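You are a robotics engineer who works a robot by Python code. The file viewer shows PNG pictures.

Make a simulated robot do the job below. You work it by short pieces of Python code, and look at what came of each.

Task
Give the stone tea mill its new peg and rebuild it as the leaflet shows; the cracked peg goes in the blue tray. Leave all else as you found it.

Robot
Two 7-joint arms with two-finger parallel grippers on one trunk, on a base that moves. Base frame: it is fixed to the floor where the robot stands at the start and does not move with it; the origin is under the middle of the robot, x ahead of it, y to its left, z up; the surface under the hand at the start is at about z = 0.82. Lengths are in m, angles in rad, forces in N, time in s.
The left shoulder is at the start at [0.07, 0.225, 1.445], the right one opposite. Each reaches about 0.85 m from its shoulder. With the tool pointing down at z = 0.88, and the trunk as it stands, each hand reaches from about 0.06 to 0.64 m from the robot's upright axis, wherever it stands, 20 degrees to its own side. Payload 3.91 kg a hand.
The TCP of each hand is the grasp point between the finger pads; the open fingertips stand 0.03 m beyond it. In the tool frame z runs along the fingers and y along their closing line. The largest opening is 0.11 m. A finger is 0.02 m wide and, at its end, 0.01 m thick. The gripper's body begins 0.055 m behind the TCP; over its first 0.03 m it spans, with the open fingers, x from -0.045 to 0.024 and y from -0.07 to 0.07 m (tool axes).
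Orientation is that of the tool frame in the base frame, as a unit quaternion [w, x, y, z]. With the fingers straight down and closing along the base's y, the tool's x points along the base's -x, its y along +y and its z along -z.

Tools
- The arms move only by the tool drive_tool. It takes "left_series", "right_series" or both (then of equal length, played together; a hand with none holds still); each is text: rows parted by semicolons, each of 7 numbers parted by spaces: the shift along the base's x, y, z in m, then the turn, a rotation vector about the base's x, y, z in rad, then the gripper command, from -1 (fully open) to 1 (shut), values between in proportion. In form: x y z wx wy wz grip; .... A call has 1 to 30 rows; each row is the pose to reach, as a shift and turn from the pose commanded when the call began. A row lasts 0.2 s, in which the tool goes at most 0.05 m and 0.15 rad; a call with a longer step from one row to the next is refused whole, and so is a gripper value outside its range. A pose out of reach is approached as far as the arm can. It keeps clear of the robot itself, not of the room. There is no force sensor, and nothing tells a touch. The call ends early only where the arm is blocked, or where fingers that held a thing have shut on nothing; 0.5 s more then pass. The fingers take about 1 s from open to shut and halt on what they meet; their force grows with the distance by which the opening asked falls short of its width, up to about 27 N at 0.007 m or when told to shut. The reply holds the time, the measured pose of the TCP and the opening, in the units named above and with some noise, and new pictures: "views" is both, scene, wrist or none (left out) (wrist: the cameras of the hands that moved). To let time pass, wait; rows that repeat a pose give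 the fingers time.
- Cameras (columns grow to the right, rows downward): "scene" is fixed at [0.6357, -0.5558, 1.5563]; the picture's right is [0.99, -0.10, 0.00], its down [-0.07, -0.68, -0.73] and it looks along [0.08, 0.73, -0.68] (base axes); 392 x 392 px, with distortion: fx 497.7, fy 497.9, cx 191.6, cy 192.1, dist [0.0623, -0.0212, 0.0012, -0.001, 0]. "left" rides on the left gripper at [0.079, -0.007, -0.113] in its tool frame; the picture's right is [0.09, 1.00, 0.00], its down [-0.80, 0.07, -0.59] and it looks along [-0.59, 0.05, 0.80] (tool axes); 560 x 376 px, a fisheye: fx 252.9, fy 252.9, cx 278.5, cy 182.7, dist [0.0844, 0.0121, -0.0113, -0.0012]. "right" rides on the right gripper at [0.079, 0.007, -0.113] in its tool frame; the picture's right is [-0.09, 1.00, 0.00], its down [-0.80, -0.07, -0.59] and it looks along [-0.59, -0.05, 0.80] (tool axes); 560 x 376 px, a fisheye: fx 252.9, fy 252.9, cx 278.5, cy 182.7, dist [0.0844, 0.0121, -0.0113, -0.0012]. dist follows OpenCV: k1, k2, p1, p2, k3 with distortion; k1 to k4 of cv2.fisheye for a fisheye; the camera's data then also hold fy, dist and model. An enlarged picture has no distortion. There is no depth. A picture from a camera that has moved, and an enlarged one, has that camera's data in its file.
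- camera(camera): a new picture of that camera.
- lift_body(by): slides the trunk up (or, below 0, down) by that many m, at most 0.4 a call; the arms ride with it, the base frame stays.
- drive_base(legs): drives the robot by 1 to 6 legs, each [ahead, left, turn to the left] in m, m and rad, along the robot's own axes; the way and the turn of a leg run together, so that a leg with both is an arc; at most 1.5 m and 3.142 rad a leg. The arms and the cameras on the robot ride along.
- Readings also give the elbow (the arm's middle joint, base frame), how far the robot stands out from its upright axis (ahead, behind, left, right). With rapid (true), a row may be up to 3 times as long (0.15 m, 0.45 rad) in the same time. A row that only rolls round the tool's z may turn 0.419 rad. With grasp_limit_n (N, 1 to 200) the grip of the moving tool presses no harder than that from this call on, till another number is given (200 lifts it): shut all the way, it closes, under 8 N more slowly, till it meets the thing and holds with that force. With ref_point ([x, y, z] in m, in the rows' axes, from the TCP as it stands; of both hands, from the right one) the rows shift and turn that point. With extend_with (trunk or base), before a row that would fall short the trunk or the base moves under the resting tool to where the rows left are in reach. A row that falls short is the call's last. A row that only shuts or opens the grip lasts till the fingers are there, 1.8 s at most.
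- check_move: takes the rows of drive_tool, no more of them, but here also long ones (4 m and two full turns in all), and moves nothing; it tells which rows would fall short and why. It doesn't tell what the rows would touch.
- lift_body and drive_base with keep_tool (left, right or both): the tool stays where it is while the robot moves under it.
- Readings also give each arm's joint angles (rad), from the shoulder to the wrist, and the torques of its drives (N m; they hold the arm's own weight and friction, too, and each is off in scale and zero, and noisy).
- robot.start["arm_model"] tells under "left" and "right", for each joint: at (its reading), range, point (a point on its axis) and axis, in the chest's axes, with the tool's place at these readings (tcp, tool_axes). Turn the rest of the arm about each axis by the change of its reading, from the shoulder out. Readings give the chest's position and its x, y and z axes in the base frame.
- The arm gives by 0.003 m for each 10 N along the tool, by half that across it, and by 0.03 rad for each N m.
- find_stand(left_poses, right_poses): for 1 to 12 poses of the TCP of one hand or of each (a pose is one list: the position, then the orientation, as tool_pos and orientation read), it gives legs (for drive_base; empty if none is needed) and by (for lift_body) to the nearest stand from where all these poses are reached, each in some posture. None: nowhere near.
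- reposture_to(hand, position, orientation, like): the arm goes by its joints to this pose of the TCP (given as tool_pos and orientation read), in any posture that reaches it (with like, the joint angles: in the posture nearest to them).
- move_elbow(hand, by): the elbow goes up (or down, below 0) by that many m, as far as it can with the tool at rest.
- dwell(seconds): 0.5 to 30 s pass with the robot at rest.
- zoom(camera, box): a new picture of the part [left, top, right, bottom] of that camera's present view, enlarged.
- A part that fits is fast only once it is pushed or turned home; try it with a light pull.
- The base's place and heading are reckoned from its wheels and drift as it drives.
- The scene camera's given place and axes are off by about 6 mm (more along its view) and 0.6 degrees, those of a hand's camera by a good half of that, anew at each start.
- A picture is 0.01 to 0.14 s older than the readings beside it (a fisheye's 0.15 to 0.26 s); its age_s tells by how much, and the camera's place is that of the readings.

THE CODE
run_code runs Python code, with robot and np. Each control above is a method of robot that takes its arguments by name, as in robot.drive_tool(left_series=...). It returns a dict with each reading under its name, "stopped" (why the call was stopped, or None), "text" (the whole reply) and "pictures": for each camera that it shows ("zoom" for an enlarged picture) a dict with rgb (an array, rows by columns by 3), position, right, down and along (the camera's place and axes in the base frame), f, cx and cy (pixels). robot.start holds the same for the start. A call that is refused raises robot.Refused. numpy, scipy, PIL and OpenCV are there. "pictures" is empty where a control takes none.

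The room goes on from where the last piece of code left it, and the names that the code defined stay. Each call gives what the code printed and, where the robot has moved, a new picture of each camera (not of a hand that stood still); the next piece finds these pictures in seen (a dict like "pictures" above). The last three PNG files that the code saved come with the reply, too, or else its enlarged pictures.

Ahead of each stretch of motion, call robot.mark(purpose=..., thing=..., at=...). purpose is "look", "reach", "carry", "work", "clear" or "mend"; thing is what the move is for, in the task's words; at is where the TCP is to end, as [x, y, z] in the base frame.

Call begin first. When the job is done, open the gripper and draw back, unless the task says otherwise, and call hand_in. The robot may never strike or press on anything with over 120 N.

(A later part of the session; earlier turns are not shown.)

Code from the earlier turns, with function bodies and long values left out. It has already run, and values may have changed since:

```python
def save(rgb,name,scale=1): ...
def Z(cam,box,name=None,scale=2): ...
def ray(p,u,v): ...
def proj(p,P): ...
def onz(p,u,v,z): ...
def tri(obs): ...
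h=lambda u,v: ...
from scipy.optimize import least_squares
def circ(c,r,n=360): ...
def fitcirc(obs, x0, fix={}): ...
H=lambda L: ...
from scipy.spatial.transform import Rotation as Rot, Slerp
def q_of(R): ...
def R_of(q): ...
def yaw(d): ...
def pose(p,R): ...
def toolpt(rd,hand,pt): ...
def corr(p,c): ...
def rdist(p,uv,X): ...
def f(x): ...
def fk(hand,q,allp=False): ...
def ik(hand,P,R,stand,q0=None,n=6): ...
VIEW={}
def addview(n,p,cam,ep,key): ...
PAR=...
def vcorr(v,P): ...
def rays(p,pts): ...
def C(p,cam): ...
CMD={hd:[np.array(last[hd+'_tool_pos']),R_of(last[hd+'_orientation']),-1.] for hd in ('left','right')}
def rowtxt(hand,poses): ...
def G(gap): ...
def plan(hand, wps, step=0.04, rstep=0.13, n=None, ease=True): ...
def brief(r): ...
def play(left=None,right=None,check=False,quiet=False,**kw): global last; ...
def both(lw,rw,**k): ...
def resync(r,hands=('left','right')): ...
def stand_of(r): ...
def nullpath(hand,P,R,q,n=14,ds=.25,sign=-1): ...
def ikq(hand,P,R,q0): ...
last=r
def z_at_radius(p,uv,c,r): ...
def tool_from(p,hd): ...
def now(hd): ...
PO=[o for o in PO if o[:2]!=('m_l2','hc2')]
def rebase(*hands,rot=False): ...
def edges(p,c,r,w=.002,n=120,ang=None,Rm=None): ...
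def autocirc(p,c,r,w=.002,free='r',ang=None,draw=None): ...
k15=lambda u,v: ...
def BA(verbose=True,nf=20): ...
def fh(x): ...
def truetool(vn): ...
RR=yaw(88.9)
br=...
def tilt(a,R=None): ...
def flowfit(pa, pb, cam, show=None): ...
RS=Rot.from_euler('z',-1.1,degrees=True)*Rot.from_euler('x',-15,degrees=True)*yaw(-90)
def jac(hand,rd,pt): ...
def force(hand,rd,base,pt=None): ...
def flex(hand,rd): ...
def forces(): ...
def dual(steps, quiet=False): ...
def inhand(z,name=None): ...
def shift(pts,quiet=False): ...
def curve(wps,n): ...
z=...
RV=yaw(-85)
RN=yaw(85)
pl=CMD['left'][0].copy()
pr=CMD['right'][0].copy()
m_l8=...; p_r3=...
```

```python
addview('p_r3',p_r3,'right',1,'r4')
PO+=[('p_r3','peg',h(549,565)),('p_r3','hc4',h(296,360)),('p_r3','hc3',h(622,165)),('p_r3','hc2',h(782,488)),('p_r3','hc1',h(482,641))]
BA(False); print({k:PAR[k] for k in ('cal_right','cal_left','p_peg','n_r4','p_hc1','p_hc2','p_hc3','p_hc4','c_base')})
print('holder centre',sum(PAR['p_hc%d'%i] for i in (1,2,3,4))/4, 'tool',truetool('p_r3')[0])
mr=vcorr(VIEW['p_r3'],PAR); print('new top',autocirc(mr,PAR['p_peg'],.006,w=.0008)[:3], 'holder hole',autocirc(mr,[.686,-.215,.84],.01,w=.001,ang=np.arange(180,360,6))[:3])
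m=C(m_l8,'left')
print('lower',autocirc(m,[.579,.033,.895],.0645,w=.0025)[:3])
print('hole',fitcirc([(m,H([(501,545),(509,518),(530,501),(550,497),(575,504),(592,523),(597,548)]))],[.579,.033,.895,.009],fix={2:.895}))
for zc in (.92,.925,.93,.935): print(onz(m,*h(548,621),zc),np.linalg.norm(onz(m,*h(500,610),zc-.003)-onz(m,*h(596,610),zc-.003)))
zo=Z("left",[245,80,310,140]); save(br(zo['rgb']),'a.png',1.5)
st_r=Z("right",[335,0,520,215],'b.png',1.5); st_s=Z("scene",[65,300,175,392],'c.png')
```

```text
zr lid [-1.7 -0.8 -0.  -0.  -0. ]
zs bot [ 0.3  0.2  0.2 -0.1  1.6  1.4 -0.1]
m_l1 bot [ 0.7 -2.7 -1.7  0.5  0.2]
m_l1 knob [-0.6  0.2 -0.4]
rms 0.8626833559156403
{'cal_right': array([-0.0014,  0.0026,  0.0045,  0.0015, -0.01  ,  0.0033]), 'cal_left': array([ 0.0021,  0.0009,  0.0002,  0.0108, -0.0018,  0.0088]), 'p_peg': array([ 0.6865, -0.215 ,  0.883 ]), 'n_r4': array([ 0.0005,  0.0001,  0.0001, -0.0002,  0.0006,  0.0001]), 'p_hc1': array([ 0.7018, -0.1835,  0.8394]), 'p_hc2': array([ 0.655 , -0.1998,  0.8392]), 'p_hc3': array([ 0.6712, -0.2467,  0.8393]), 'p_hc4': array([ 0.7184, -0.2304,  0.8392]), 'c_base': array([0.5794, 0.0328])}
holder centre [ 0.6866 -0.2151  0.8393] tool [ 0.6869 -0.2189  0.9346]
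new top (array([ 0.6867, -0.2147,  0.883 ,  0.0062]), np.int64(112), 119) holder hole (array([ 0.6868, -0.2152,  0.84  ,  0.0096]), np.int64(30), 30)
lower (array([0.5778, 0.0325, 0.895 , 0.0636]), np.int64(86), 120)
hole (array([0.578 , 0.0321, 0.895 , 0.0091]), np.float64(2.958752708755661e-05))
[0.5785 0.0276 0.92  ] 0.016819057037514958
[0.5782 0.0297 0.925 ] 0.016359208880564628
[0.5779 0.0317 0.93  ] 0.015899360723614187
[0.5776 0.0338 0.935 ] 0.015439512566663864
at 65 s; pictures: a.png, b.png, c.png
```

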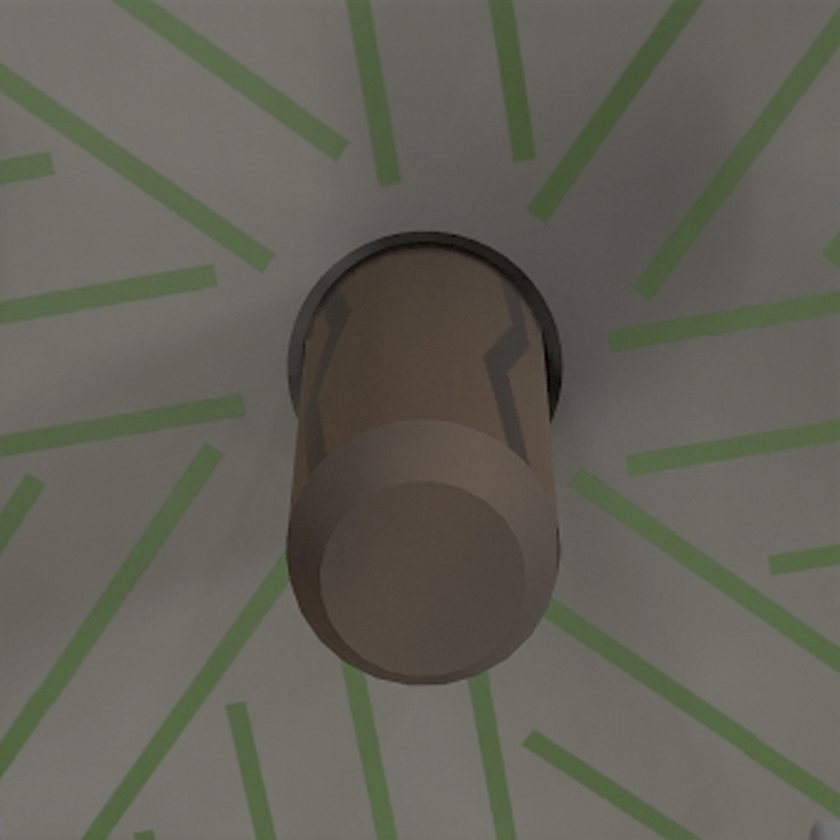

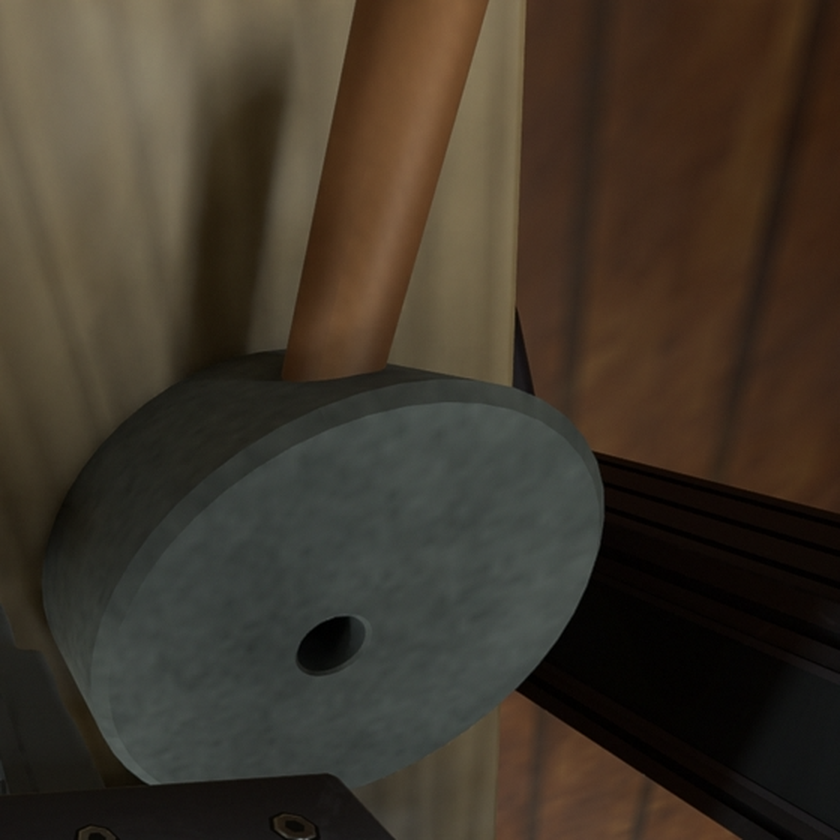

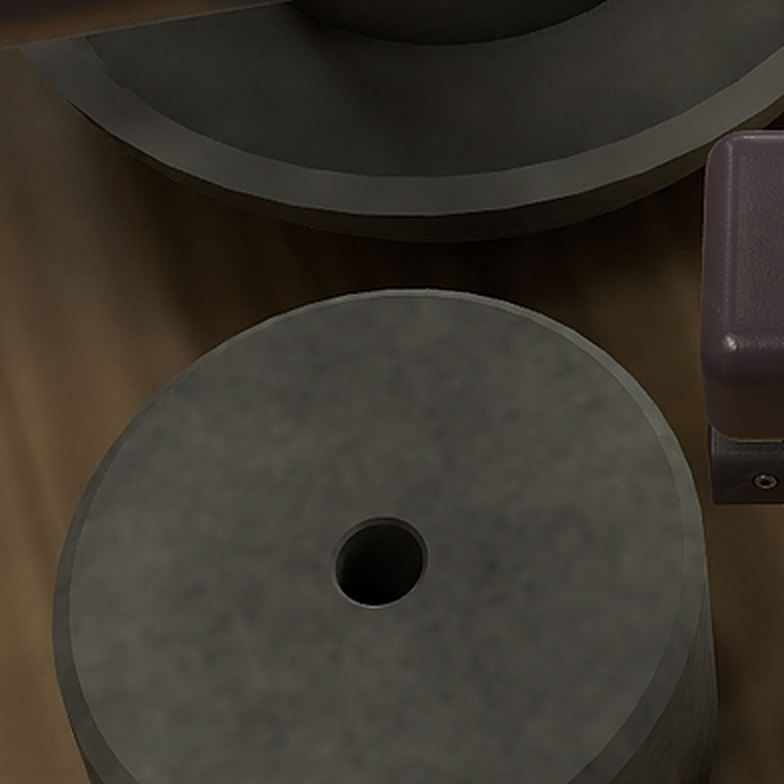

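```python
CMD['left'][0]=CMD['left'][0]+[-.0008,-.003,.0028]; CMD['left'][1]=Rot.from_rotvec([-.013,0,-.004])*CMD['left'][1]
CMD['right'][0]=CMD['right'][0]+[.0012,-.001,-.0005]
OG=np.array([.5781,.0324,.938]); NG=np.array([.6866,-.215,.889])
robot.mark(purpose="reach",thing="cracked peg",at=OG.tolist())
a,b=both([(OG+[0,0,.025],RV,G(.038)),(OG,RV,G(.032))],[(NG+[0,0,.025],RN,G(.038)),(NG,RN,G(.032))],step=.012)
play(a,b); tl,tr=now('left'),now('right'); print(tl[0],tr[0])
m_l9=Z("left",[200,70,350,220],'a.png',1.5); p_r4=Z("right",[210,70,360,220],'b.png',1.5)
print(autocirc(C(m_l9,'left'),[.578,.032,.931],.006,w=.0015)[:3]); print(autocirc(C(p_r4,'right'),[.6866,-.215,.883],.0061,w=.0012)[:3])
```

```text
left [0.5772, 0.0342, 0.9381] gap 0.0319 err mm [-0.9  1.8  0.1] rot [ 0.003 -0.003  0.002] q [1.192, 0.129, -1.936, 1.435, -1.11, -0.325, 1.389] tq [14.37, -3.09, 5.95, 0.87, -0.16, -0.01, 0.02]
right [0.6854, -0.2163, 0.8885] gap 0.0316 err mm [-1.2 -1.3 -0.5] rot [ 0.003  0.006 -0.002] q [1.094, 0.653, -1.817, 1.178, -0.932, -0.148, 0.614] tq [12.06, 2.71, 6.1, 0.27, -0.01, 0.07, -0.23]
t 66.7 stopped None ["left joints allow a turn about the tool's z of: [4.712, -2.094]", "right joints allow a turn about the tool's z of: [5.411, -4.014]"] [0.2012, 0.0484, -0.001] [0.2068, 0.0448, 1.4445]
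[0.5764 0.0322 0.9373] [ 0.6828 -0.215   0.8889]
(array([0.5766, 0.0332, 0.931 , 0.0061]), np.int64(82), 115)
(array([ 0.6862, -0.2156,  0.883 ,  0.0063]), np.int64(72), 114)
at 67 s; pictures: scene, right, left, a.png, b.png
```

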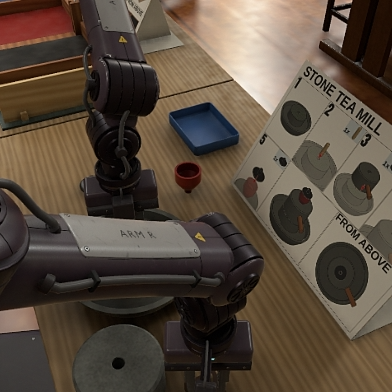

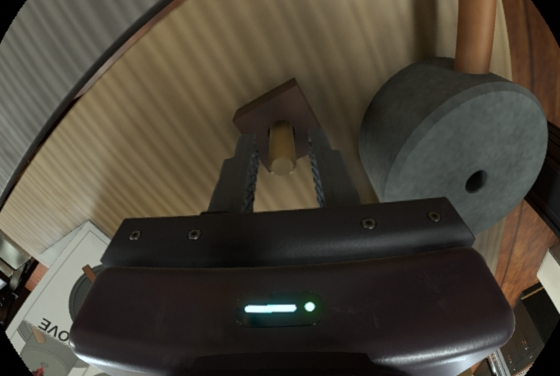

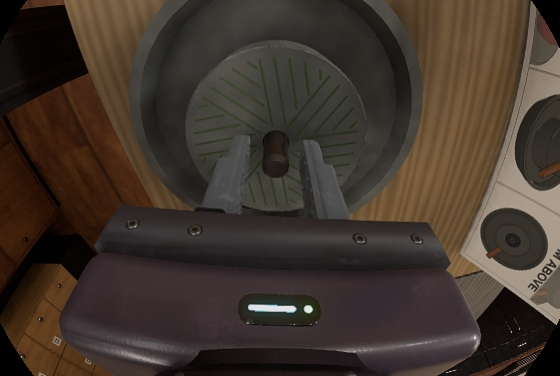

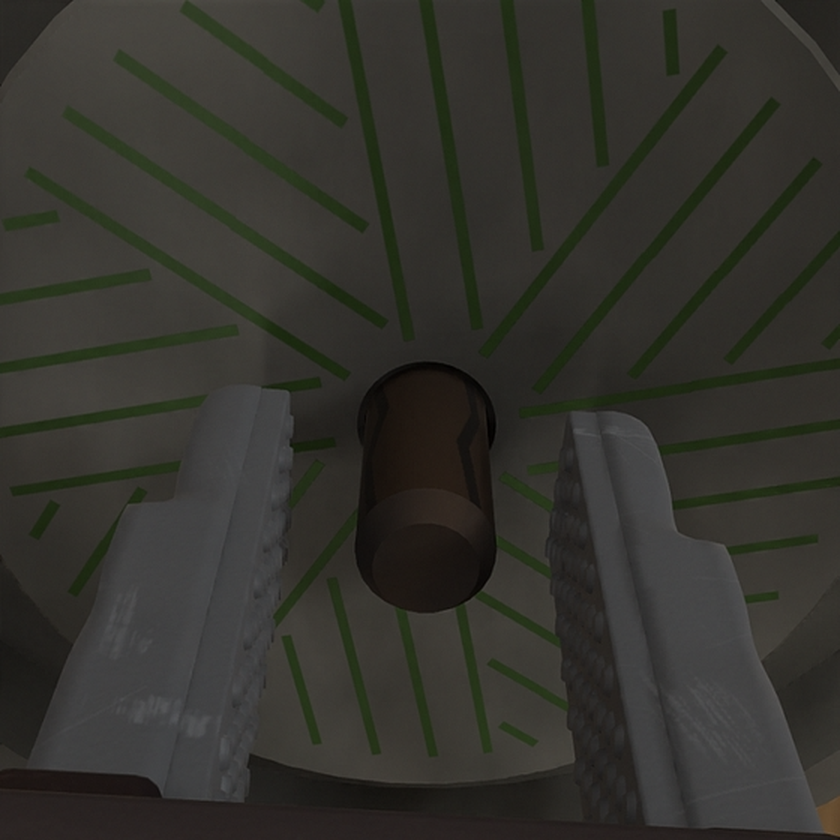

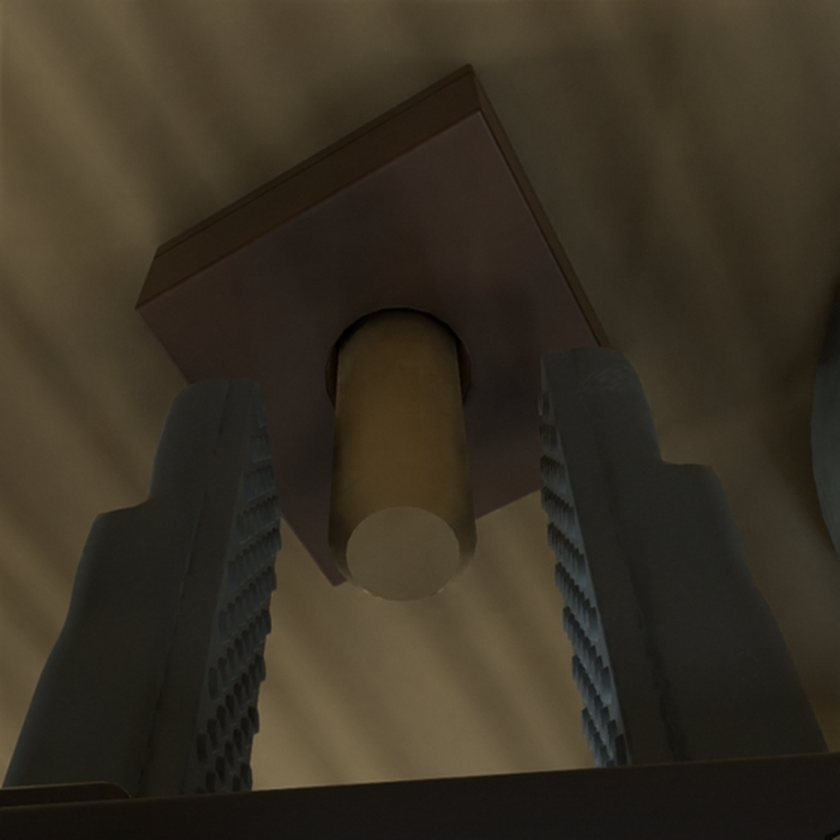

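```python
NGc=NG+[.001,.0005,0]; RNc=Rot.from_rotvec([-.002,-.004,0])*RN
play([(OG,RV,G(.026)),(OG,RV,1),(OG,RV,1)],[(NGc,RNc,G(.026)),(NGc,RNc,1),(NGc,RNc,1)],grasp_limit_n=200)
peg_ref=Z("right",[210,70,360,220]); rd_g=dict(last); print(now('left')[0],now('right')[0])
if .012<last['left_finger_gap']<.018 and .012<last['right_finger_gap']<.018:
    robot.mark(purpose="carry",thing="cracked peg",at=[.752,.425,.89])
    ds=(.004,.010,.018,.027,.036,.044)
    play([(OG+[0,0,d],RV,1) for d in ds],[(NGc+[0,0,d],RNc,1) for d in ds]); print(now('left')[0],now('right')[0])
    m_l10=Z("left",[200,70,350,220]); p_r5=Z("right",[210,70,360,220]); save(br(np.hstack([m_l10['rgb'],p_r5['rgb']])),'a.png',1.5)
```

```text
left [0.5775, 0.0337, 0.9385] gap 0.0144 err mm [-0.6  1.3  0.5] rot [ 0.004 -0.001  0.002] q [1.192, 0.127, -1.936, 1.431, -1.112, -0.323, 1.389] tq [15.1, -2.9, 6.27, 0.89, -0.18, 0.04, 0.05]
right [0.687, -0.2161, 0.89] gap 0.0144 err mm [-0.6 -1.6  1. ] rot [-0.002  0.003 -0.002] q [1.096, 0.651, -1.817, 1.182, -0.932, -0.161, 0.618] tq [12.01, 2.49, 6.08, -0.13, 0.11, -0.02, -0.22]
t 67.8 stopped None ["left joints allow a turn about the tool's z of: [4.712, -2.094]", "right joints allow a turn about the tool's z of: [5.411, -4.014]"] [0.2012, 0.0484, -0.001] [0.2068, 0.0448, 1.4445]
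[0.5767 0.0318 0.9377] [ 0.6854 -0.2146  0.8909]
left [0.5769, 0.033, 0.9822] gap 0.0144 err mm [-1.2  0.6  0.2] rot [ 0.004 -0.001  0.002] q [1.269, 0.159, -1.887, 1.555, -1.203, -0.298, 1.477] tq [14.67, -2.45, 6.47, 0.8, -0.18, 0.08, 0.0]
right [0.6873, -0.2166, 0.9342] gap 0.0144 err mm [-0.3 -2.1  1.2] rot [-0.002  0.003 -0.002] q [1.185, 0.724, -1.815, 1.325, -1.012, -0.169, 0.681] tq [11.87, 2.09, 7.2, -0.03, -0.05, 0.09, -0.23]
t 69.5 stopped None ["left joints allow a turn about the tool's z of: [4.887, -1.571]", "right joints allow a turn about the tool's z of: [2.618, -4.014]"] [0.2012, 0.0484, -0.001] [0.2074, 0.0438, 1.446]
[0.5758 0.0314 0.983 ] [ 0.6856 -0.2156  0.9326]
at 69 s; pictures: scene, right, left, a.png
```

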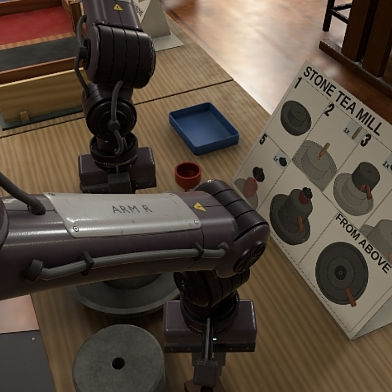

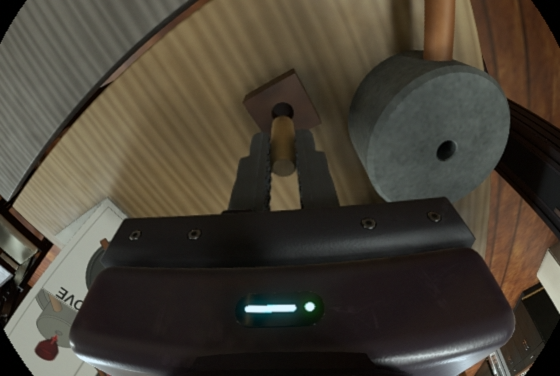

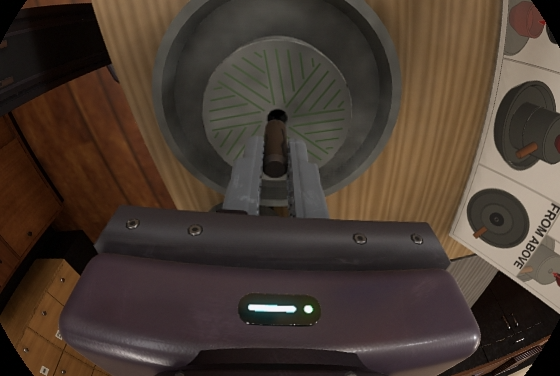

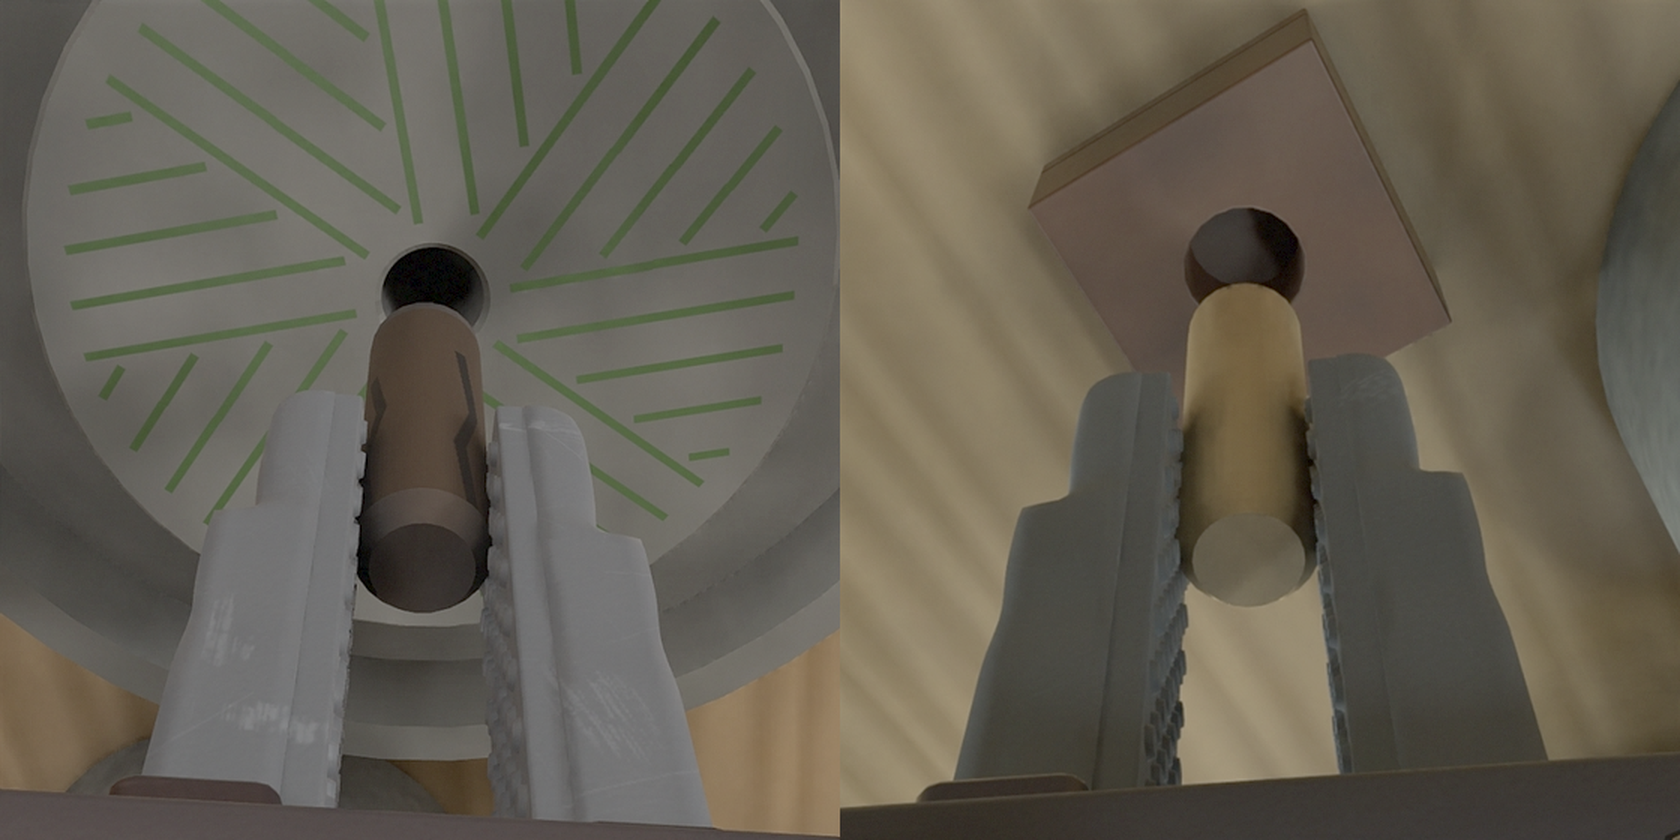

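```python
m=C(m_l10,'left'); tl=tool_from(m_l10,'left')[0]; top=onz(m,*k15(423,568),tl[2]-.007); print(top-tl, z_at_radius(m,k15(426,303),top,.008)-tl)
m=C(p_r5,'right'); tr=tool_from(p_r5,'right')[0]; top=onz(m,*k15(1249-840,559),tr[2]-.007); print(top-tr, z_at_radius(m,k15(1243-840,284),top,.008)-tr)
u_=np.array([-.342,.94,0]); TC=np.array([.757,.44,0])
RT=Rot.from_rotvec(np.radians(25)*np.array([-.94,-.342,0]))*yaw(-70); print(RT.apply([0,0,1]))
def tray_pose(s,z): return TC+u_*s+[0,0,z]-RT.apply([0,0,.019])
lw=[([.64,.19,1.0],Rot.from_rotvec(np.radians(10)*np.array([-.94,-.342,0]))*yaw(-79),1),(tray_pose(-.035,.935)-[.01,0,0],RT,1),(tray_pose(-.015,.885),RT,1)]
HP2=np.array([.5778,.0325,.975])
rw=[([.675,-.185,.972],RNc,1),([.60,-.02,.988],RNc,1),(HP2+[.0005,.001,0],RNc,1)]
a,b=both(lw,rw,step=.03); print(len(a)); play(a+[(tray_pose(.018,.839),RT,1)],b+[b[-1]],check=True)
```

```text
[-0.0001  0.0009 -0.007 ] [-0.0013  0.0089 -0.0627]
[ 0.0002  0.0018 -0.007 ] [-0.0007 -0.0062 -0.0649]
[ 0.1445 -0.3973 -0.9063]
17
left hand would fall short: row 18 (row 18: the arm is stretched; short by 0.014 m and 0.0 rad; the last pose is in reach with the trunk moved by -0.1 m; with extend_with the robot looks for a place from which the rows are in reach)
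at 69 s; pictures: scene
```

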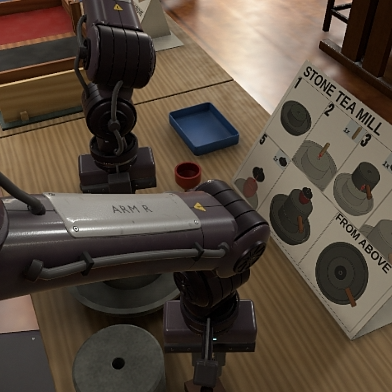

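```python
yw=-45; u_=yaw(yw).apply([1,0,0]); TC=np.array([.757,.43,0]); axt=np.cross([0,0,1],u_)
RT=Rot.from_rotvec(np.radians(25)*axt)*yaw(yw); print(RT.apply([0,0,1]))
lw=[([.64,.19,1.0],Rot.from_rotvec(np.radians(10)*axt)*yaw(-68),1),(tray_pose(-.015,.935)-[.012,.02,0],RT,1),(tray_pose(-.01,.885),RT,1)]
a,b=both(lw,rw,step=.03); print(len(a))
rr=robot.check_move(left_series=rowtxt('left',a+[(tray_pose(-.01,.86),RT,1),(tray_pose(.02,.83),RT,1)]),right_series=rowtxt('right',b+[b[-1]]*2)); print(rr['text'])
if 'every row' in rr['text']:
    robot.mark(purpose="carry",thing="cracked peg",at=tray_pose(.02,.839).tolist())
    play(a,b); print(now('left')[0],now('right')[0])
    t_l=Z("left",[120,0,460,240],'a.png'); p_r6=Z("right",[210,60,360,210],'b.png'); t_s=Z("scene",[160,88,248,176],'c.png')
```

```text
[ 0.2988 -0.2988 -0.9063]
16
every row is in reach
left [0.7587, 0.4287, 0.9] gap 0.0144 err mm [ 0.3  0.1 -2.2] rot [0.004 0.001 0.004] q [1.054, 0.838, -1.841, 0.929, -0.461, 0.321, 1.038] tq [15.2, 5.14, 4.98, -2.23, 0.46, 0.32, 0.04]
right [0.5782, 0.0324, 0.9783] gap 0.0144 err mm [-0.1 -1.1  3.3] rot [-0.002  0.003 -0.002] q [1.15, 0.278, -1.747, 1.585, -1.281, -0.415, 1.375] tq [11.34, -1.05, 7.84, 1.66, -0.07, 0.05, -0.14]
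t 73.8 stopped None ["left joints allow a turn about the tool's z of: [4.538, -6.283]", "right joints allow a turn about the tool's z of: [1.745, -4.887]"] [0.2012, 0.0484, -0.001] [0.2072, 0.0483, 1.4435]
[0.7594 0.428  0.9014] [0.5778 0.0338 0.9783]
at 74 s; pictures: scene, right, left, a.png, b.png, c.png
```

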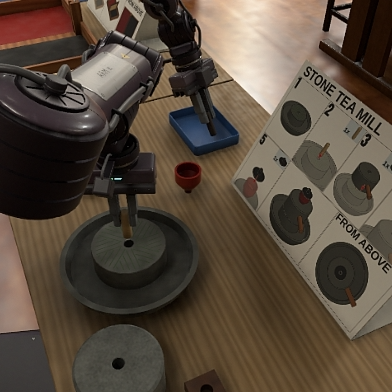

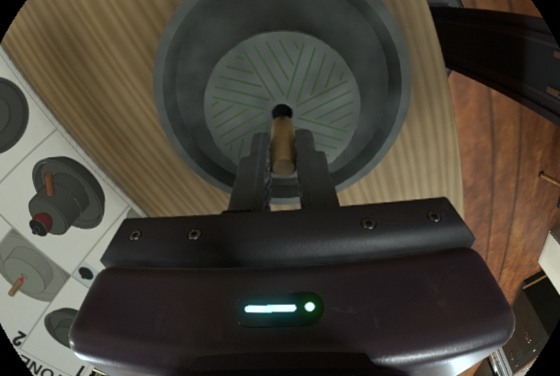

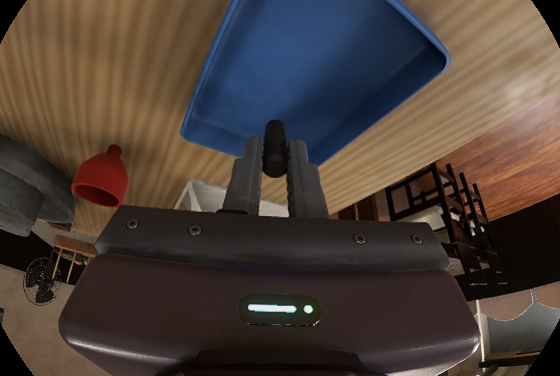

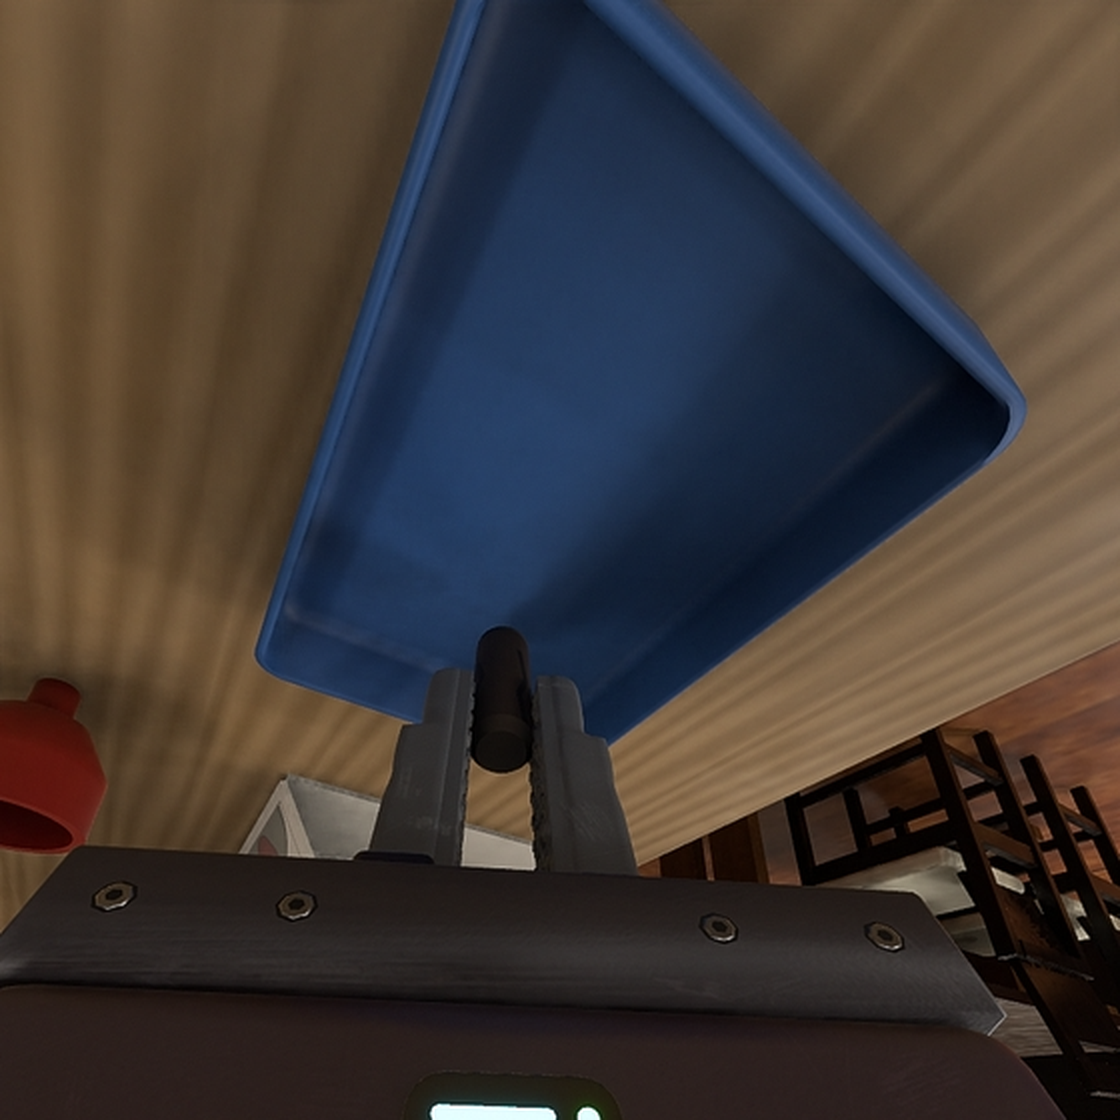

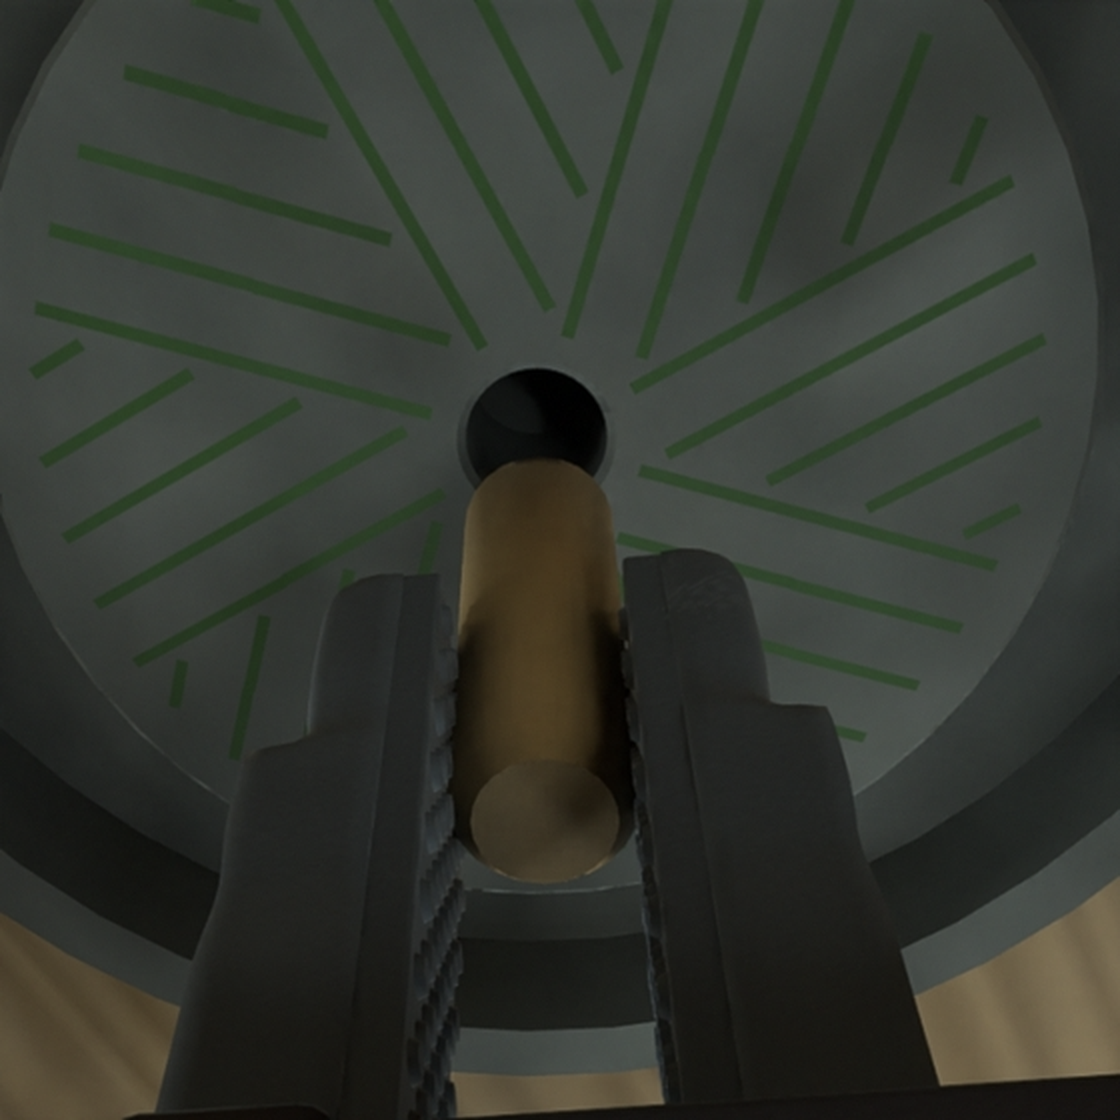

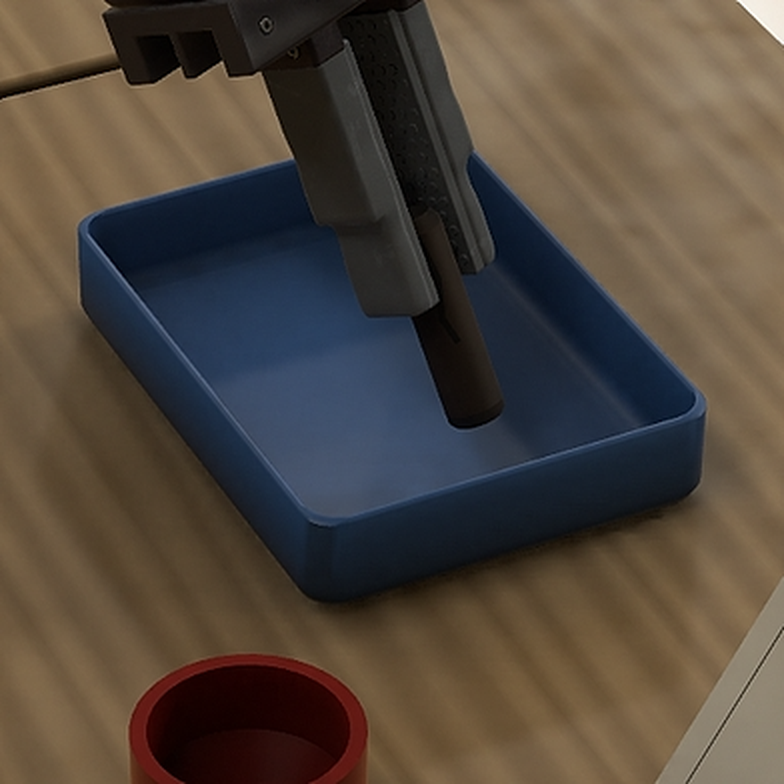

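```python
rows=[(tray_pose(-.01,.877),RT,1)]
for th in (25,36,47,58,68,75):
    t=np.radians(th); rows.append((tray_pose(-.030+.048*np.sin(t)+.004*(th-25)/50,.8235+.007*np.sin(t)+.048*np.cos(t)),RT,1))
robot.mark(purpose="carry",thing="cracked peg",at=rows[-1][0].tolist())
play(left=rows,grasp_limit_n=4); print(now('left')[0])
Z("scene",[160,88,248,176],'a.png'); z=Z("left",[200,70,350,220]); save(br(z['rgb']),'b.png',1.3)
```

```text
left [0.7378, 0.4491, 0.8589] gap 0.0151 err mm [ 0.9 -1.  -1. ] rot [0.001 0.002 0.006] q [0.941, 0.782, -1.833, 0.77, -0.379, 0.401, 1.004] tq [15.48, 5.69, 2.87, -2.71, 0.45, 0.16, 0.03]
right [0.5773, 0.0334, 0.9766] gap 0.0144 err mm [-1.  -0.1  1.6] rot [-0.005  0.    -0.002] q [1.148, 0.276, -1.749, 1.581, -1.279, -0.415, 1.372] tq [11.05, -0.3, 7.34, 1.88, -0.09, -0.01, -0.24]
t 76.2 stopped None ["left joints allow a turn about the tool's z of: [4.538, -6.283]"] [0.2012, 0.0484, -0.001] [0.2071, 0.0486, 1.4435]
[0.7379 0.4495 0.8599]
at 76 s; pictures: scene, left, a.png, b.png
```

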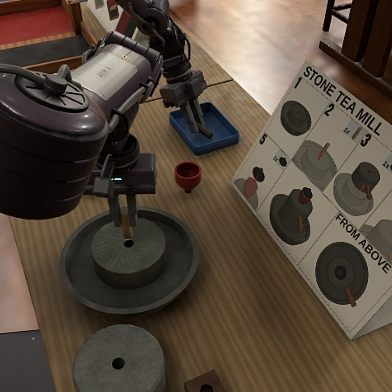

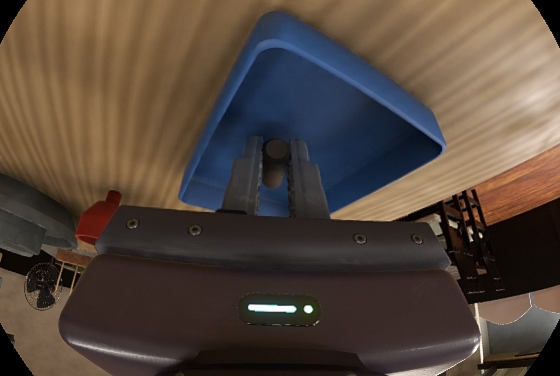

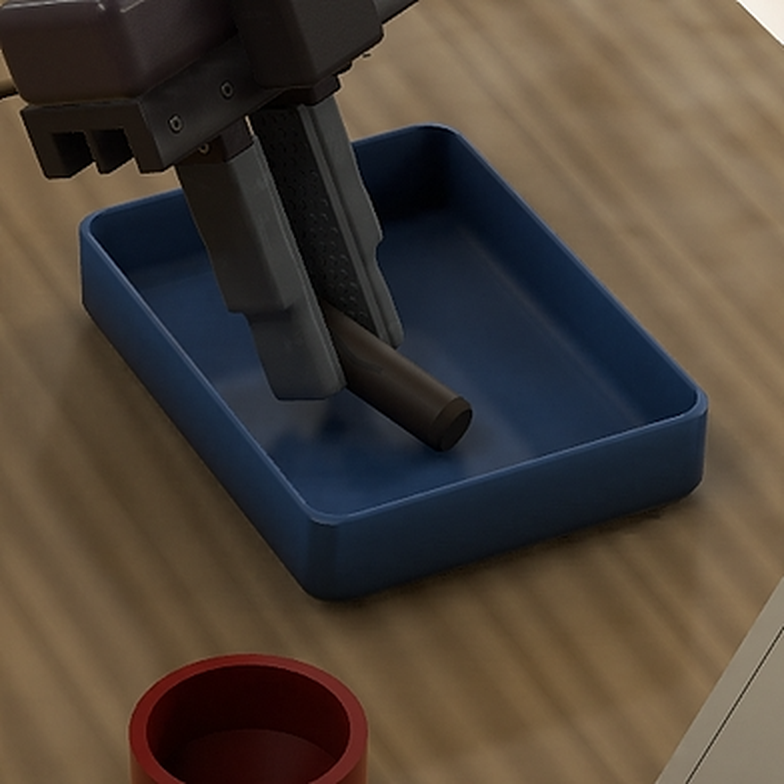

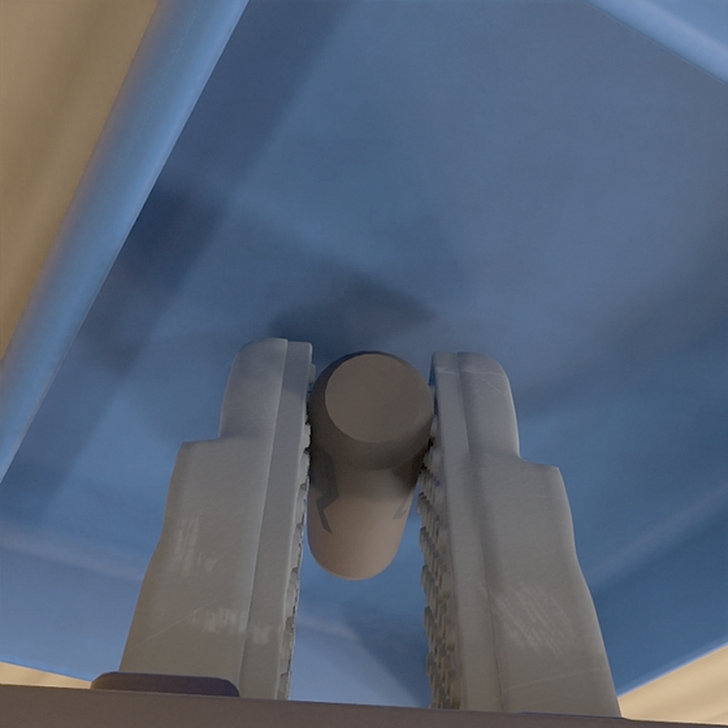

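```python
pl=CMD['left'][0].copy()
robot.mark(purpose="clear",thing="cracked peg",at=(pl+RT.apply([0,0,-.06])).tolist())
play(left=[(pl,RT,G(.032))],grasp_limit_n=200,quiet=True)
play(left=plan('left',[(pl+RT.apply([0,0,-.05]),RT,G(.032)),([.67,.38,.975],Rot.from_rotvec(np.radians(20)*axt)*yaw(-60),G(.05)),([.58,.185,1.0],RS,-1)],step=.035))
p_r7=Z("right",[230,70,340,180],'a.png'); s7=Z("scene",[98,200,163,265],'b.png'); l7=Z("left",[210,110,340,225],'c.png',1.5)
m=C(p_r7,'right'); tr,Rr_=tool_from(p_r7,'right'); print(tr,(Rr_*RN.inv()).as_rotvec())
print('hole',autocirc(m,[.578,.033,.8945],.0084,w=.002,ang=np.arange(165,376,5))[:3])
print('top',autocirc(m,tr+[0,.0018,-.007],.0061,w=.0012)[:3])
w=Z("right",[190,20,380,200]); print('stone',autocirc(C(w,'right'),[.578,.033,.895],.0636,w=.002)[:3])
```

```text
left [0.5831, 0.185, 1.0028] gap 0.1094 err mm [3.1 0.  2.8] rot [-0.002 -0.004  0.008] q [1.304, 0.862, -1.909, 1.909, -0.88, -0.19, 0.925] tq [12.52, 0.23, 6.26, 1.08, 0.32, 0.22, -0.01]
right [0.5772, 0.0333, 0.9769] gap 0.0144 err mm [-1.1 -0.2  1.9] rot [-0.005  0.    -0.002] q [1.148, 0.272, -1.749, 1.578, -1.279, -0.415, 1.372] tq [11.53, -0.46, 7.72, 1.65, -0.08, -0.01, -0.2]
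t 80.6 stopped None ["left joints allow a turn about the tool's z of: [4.189, -2.094]"] [0.2012, 0.0484, -0.001] [0.2063, 0.0478, 1.4458]
[0.5788 0.0335 0.9771] [-0.0076 -0.0026  0.0002]
hole (array([0.579 , 0.0322, 0.8945, 0.0081]), np.int64(41), 43)
top (array([0.5792, 0.0354, 0.9701, 0.006 ]), np.int64(116), 120)
stone (array([0.5793, 0.0326, 0.895 , 0.0635]), np.int64(94), 120)
at 81 s; pictures: scene, left, a.png, b.png, c.png
```

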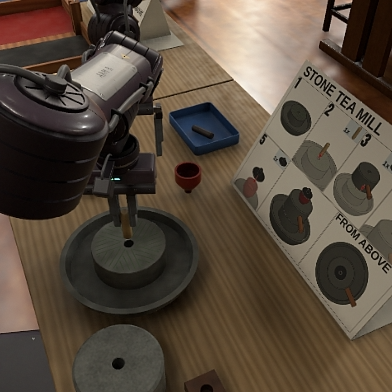

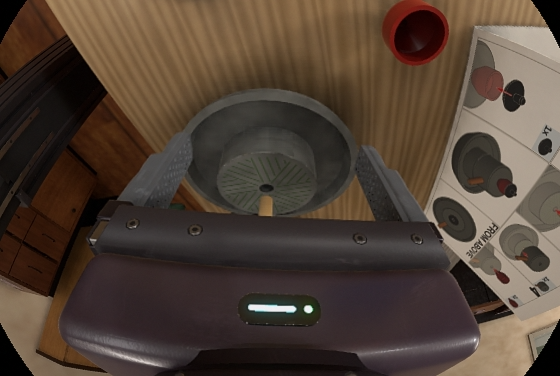

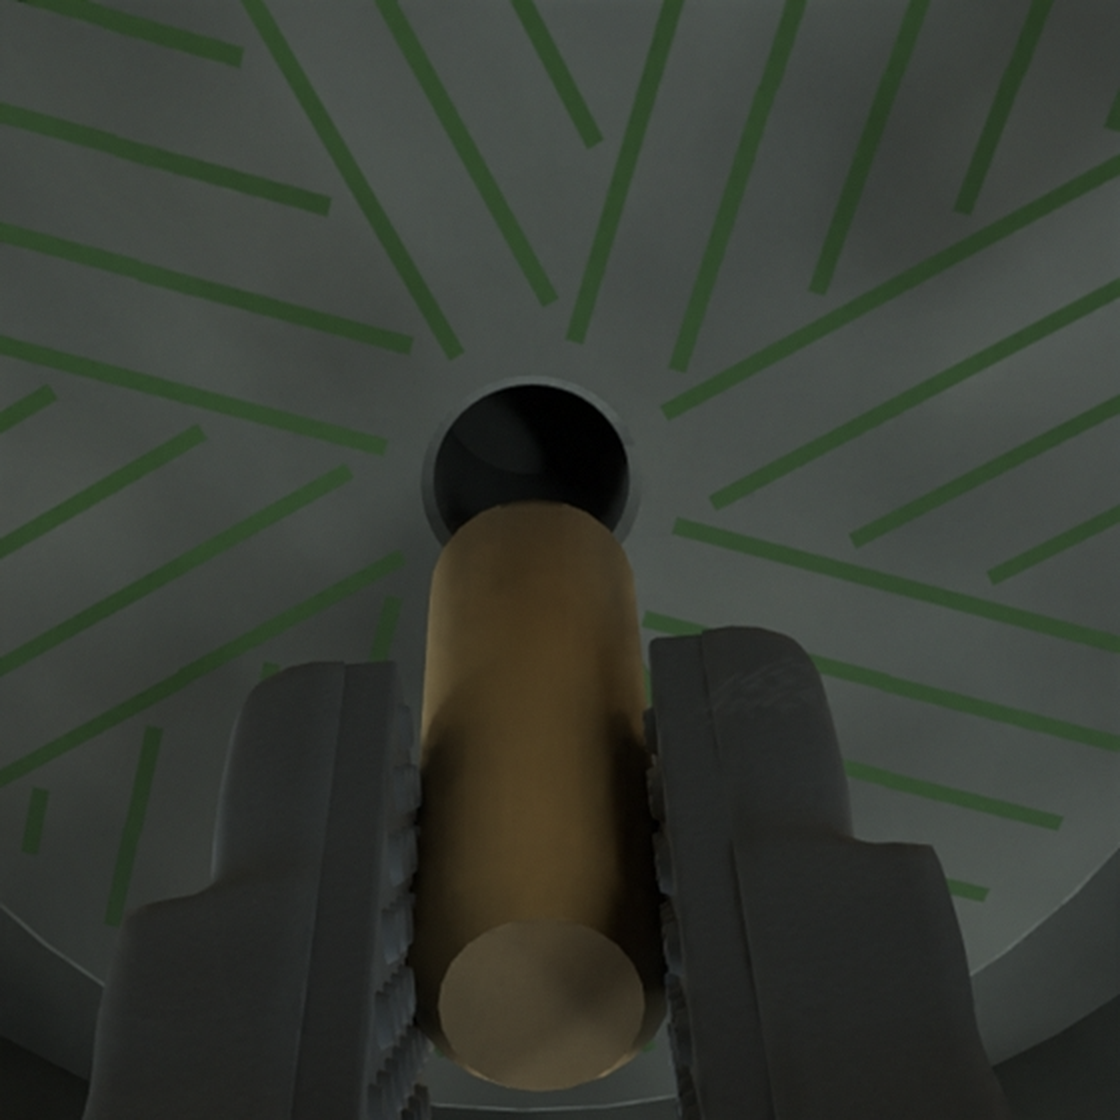

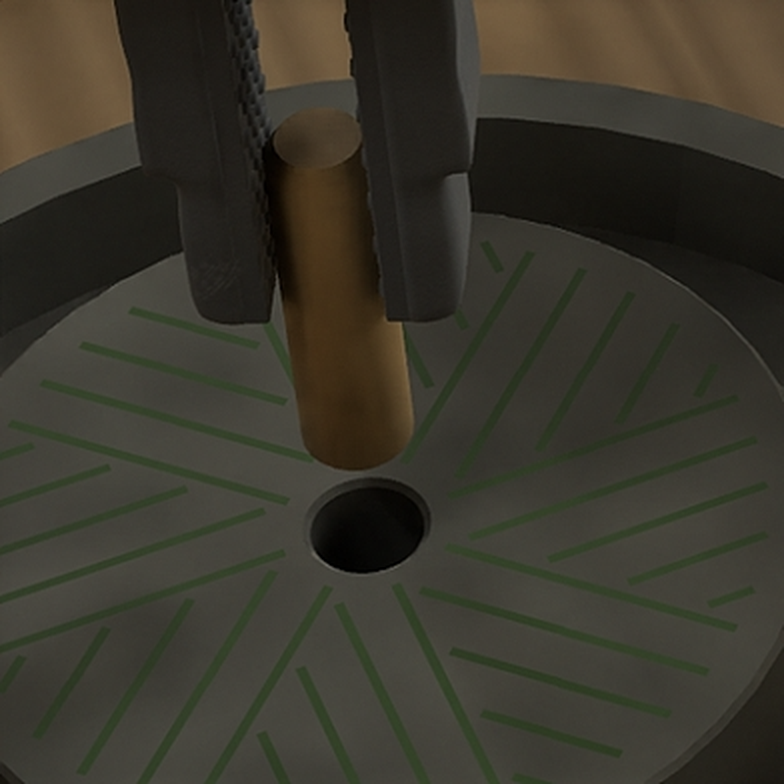

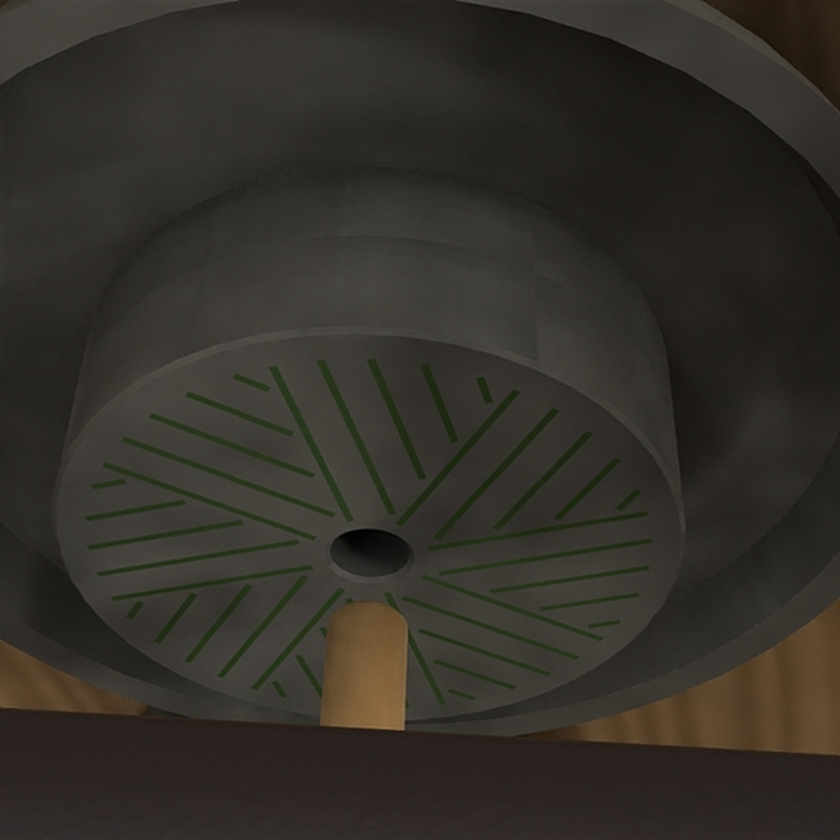

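```python
V=[]
for p,cam,c0,ang,pts in ((p_r7,'right',[.579,.0322],np.arange(165,376,5),H([(440,552),(480,514),(530,501),(585,511),(622,548)])),(s7,'scene',None,None,H([(304,443),(325,464),(356,471),(390,461),(412,436)])),(l7,'left',None,None,[k15(*a) for a in [(330,612),(345,602),(367,600),(390,604),(405,617)]])):
    m=C(p,cam)
    if c0 is None: c0=onz(m,*(h(367,525) if cam=='scene' else k15(371,555)),.895)[:2]
    else: c0=autocirc(m,[*c0,.894],.0081,w=.001,ang=ang)[0][:2]
    print(cam,c0); V.append((m,np.array(c0),pts))
def f(x):
    res=[]
    for m,c0,pts in V:
        o,d=rays(m,pts); e=[]
        for dz,r in ((0,.006),(.0035,.008)):
            X=o+d*((x[2]+dz-o[2])/d[:,2])[:,None]; e.append(np.linalg.norm(X[:,:2]-c0-x[:2],axis=1)-r)
        res+=list(np.min(e,axis=0))
    return res
s=least_squares(f,[0,.002,.91],x_scale=.001); print(s.x,np.round(np.array(s.fun)*1000,1))
```

```text
right [0.579  0.0324]
scene [0.5792 0.0311]
left [0.5815 0.0339]
[0.0002 0.0016 0.9112] [ 0.  -0.1 -0.1  0.1 -0.1 -0.2  0.1 -0.3  0.2  0.5  1.2  0.2 -1.  -0.3
  0.5]
at 81 s; pictures: none, as the robot has not moved
```

```python
pr=CMD['right'][0]+[-.0002,-.0026,0]; RI=tilt(.015,RNc); base_tq=np.array(last['right_joint torques'])
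robot.mark(purpose="carry",thing="new peg",at=(pr+[0,0,-.04]).tolist())
play(right=[(pr+[0,0,-d],RI,1) for d in (.004,.010,.015,.019,.024)]); F=force('right',last,base_tq); print(F,now('right')[0])
if abs(F[2])<5 and last['right_tool_pos'][2]-CMD['right'][0][2]<.004:
    robot.mark(purpose="work",thing="new peg",at=(pr+[0,0,-.04]).tolist())
    play(right=[(pr+[0,0,-d],RI,1) for d in (.030,.036,.040,.043,.046)]); print(force('right',last,base_tq),now('right')[0])
p_r8=Z("right",[230,70,340,180],'a.png',1.3); s8=Z("scene",[98,200,163,265],'b.png'); l8=Z("left",[210,110,340,225],'c.png',1.5)
```

```text
left [0.5832, 0.1849, 1.0028] gap 0.1094 err mm [ 3.2 -0.1  2.8] rot [-0.003 -0.006  0.009] q [1.304, 0.862, -1.909, 1.909, -0.88, -0.19, 0.925] tq [13.18, 0.7, 6.34, 1.24, 0.27, 0.17, 0.05]
right [0.5772, 0.0309, 0.9507] gap 0.0144 err mm [-0.9  0.  -0.3] rot [-0.005  0.001 -0.002] q [1.107, 0.281, -1.775, 1.531, -1.199, -0.435, 1.302] tq [10.69, -0.59, 7.19, 1.93, 0.06, -0.01, -0.22]
t 81.8 stopped None ["right joints allow a turn about the tool's z of: [1.92, -4.712]"] [0.2012, 0.0484, -0.001] [0.2063, 0.0477, 1.4458]
[-0.1  0.6 -2.3] [0.5774 0.0312 0.9526]
left [0.5829, 0.1852, 1.0035] gap 0.1094 err mm [2.9 0.2 3.5] rot [-0.002 -0.007  0.009] q [1.304, 0.86, -1.909, 1.908, -0.878, -0.19, 0.923] tq [12.33, 0.16, 6.46, 1.08, 0.35, 0.21, -0.01]
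right [0.5777, 0.0306, 0.9354] gap 0.0144 err mm [-0.4 -0.3  6.4] rot [-0.006 -0.001 -0.002] q [1.079, 0.265, -1.791, 1.477, -1.157, -0.442, 1.26] tq [8.17, -0.67, 4.26, 0.6, 0.64, 0.12, -0.22]
t 83.0 stopped None ["right joints allow a turn about the tool's z of: [4.887, -4.712]"] [0.2012, 0.0484, -0.001] [0.2049, 0.0475, 1.4451]
[  0.7   3.  -15.1] [0.5769 0.0303 0.9346]
at 83 s; pictures: scene, right, a.png, b.png, c.png
```

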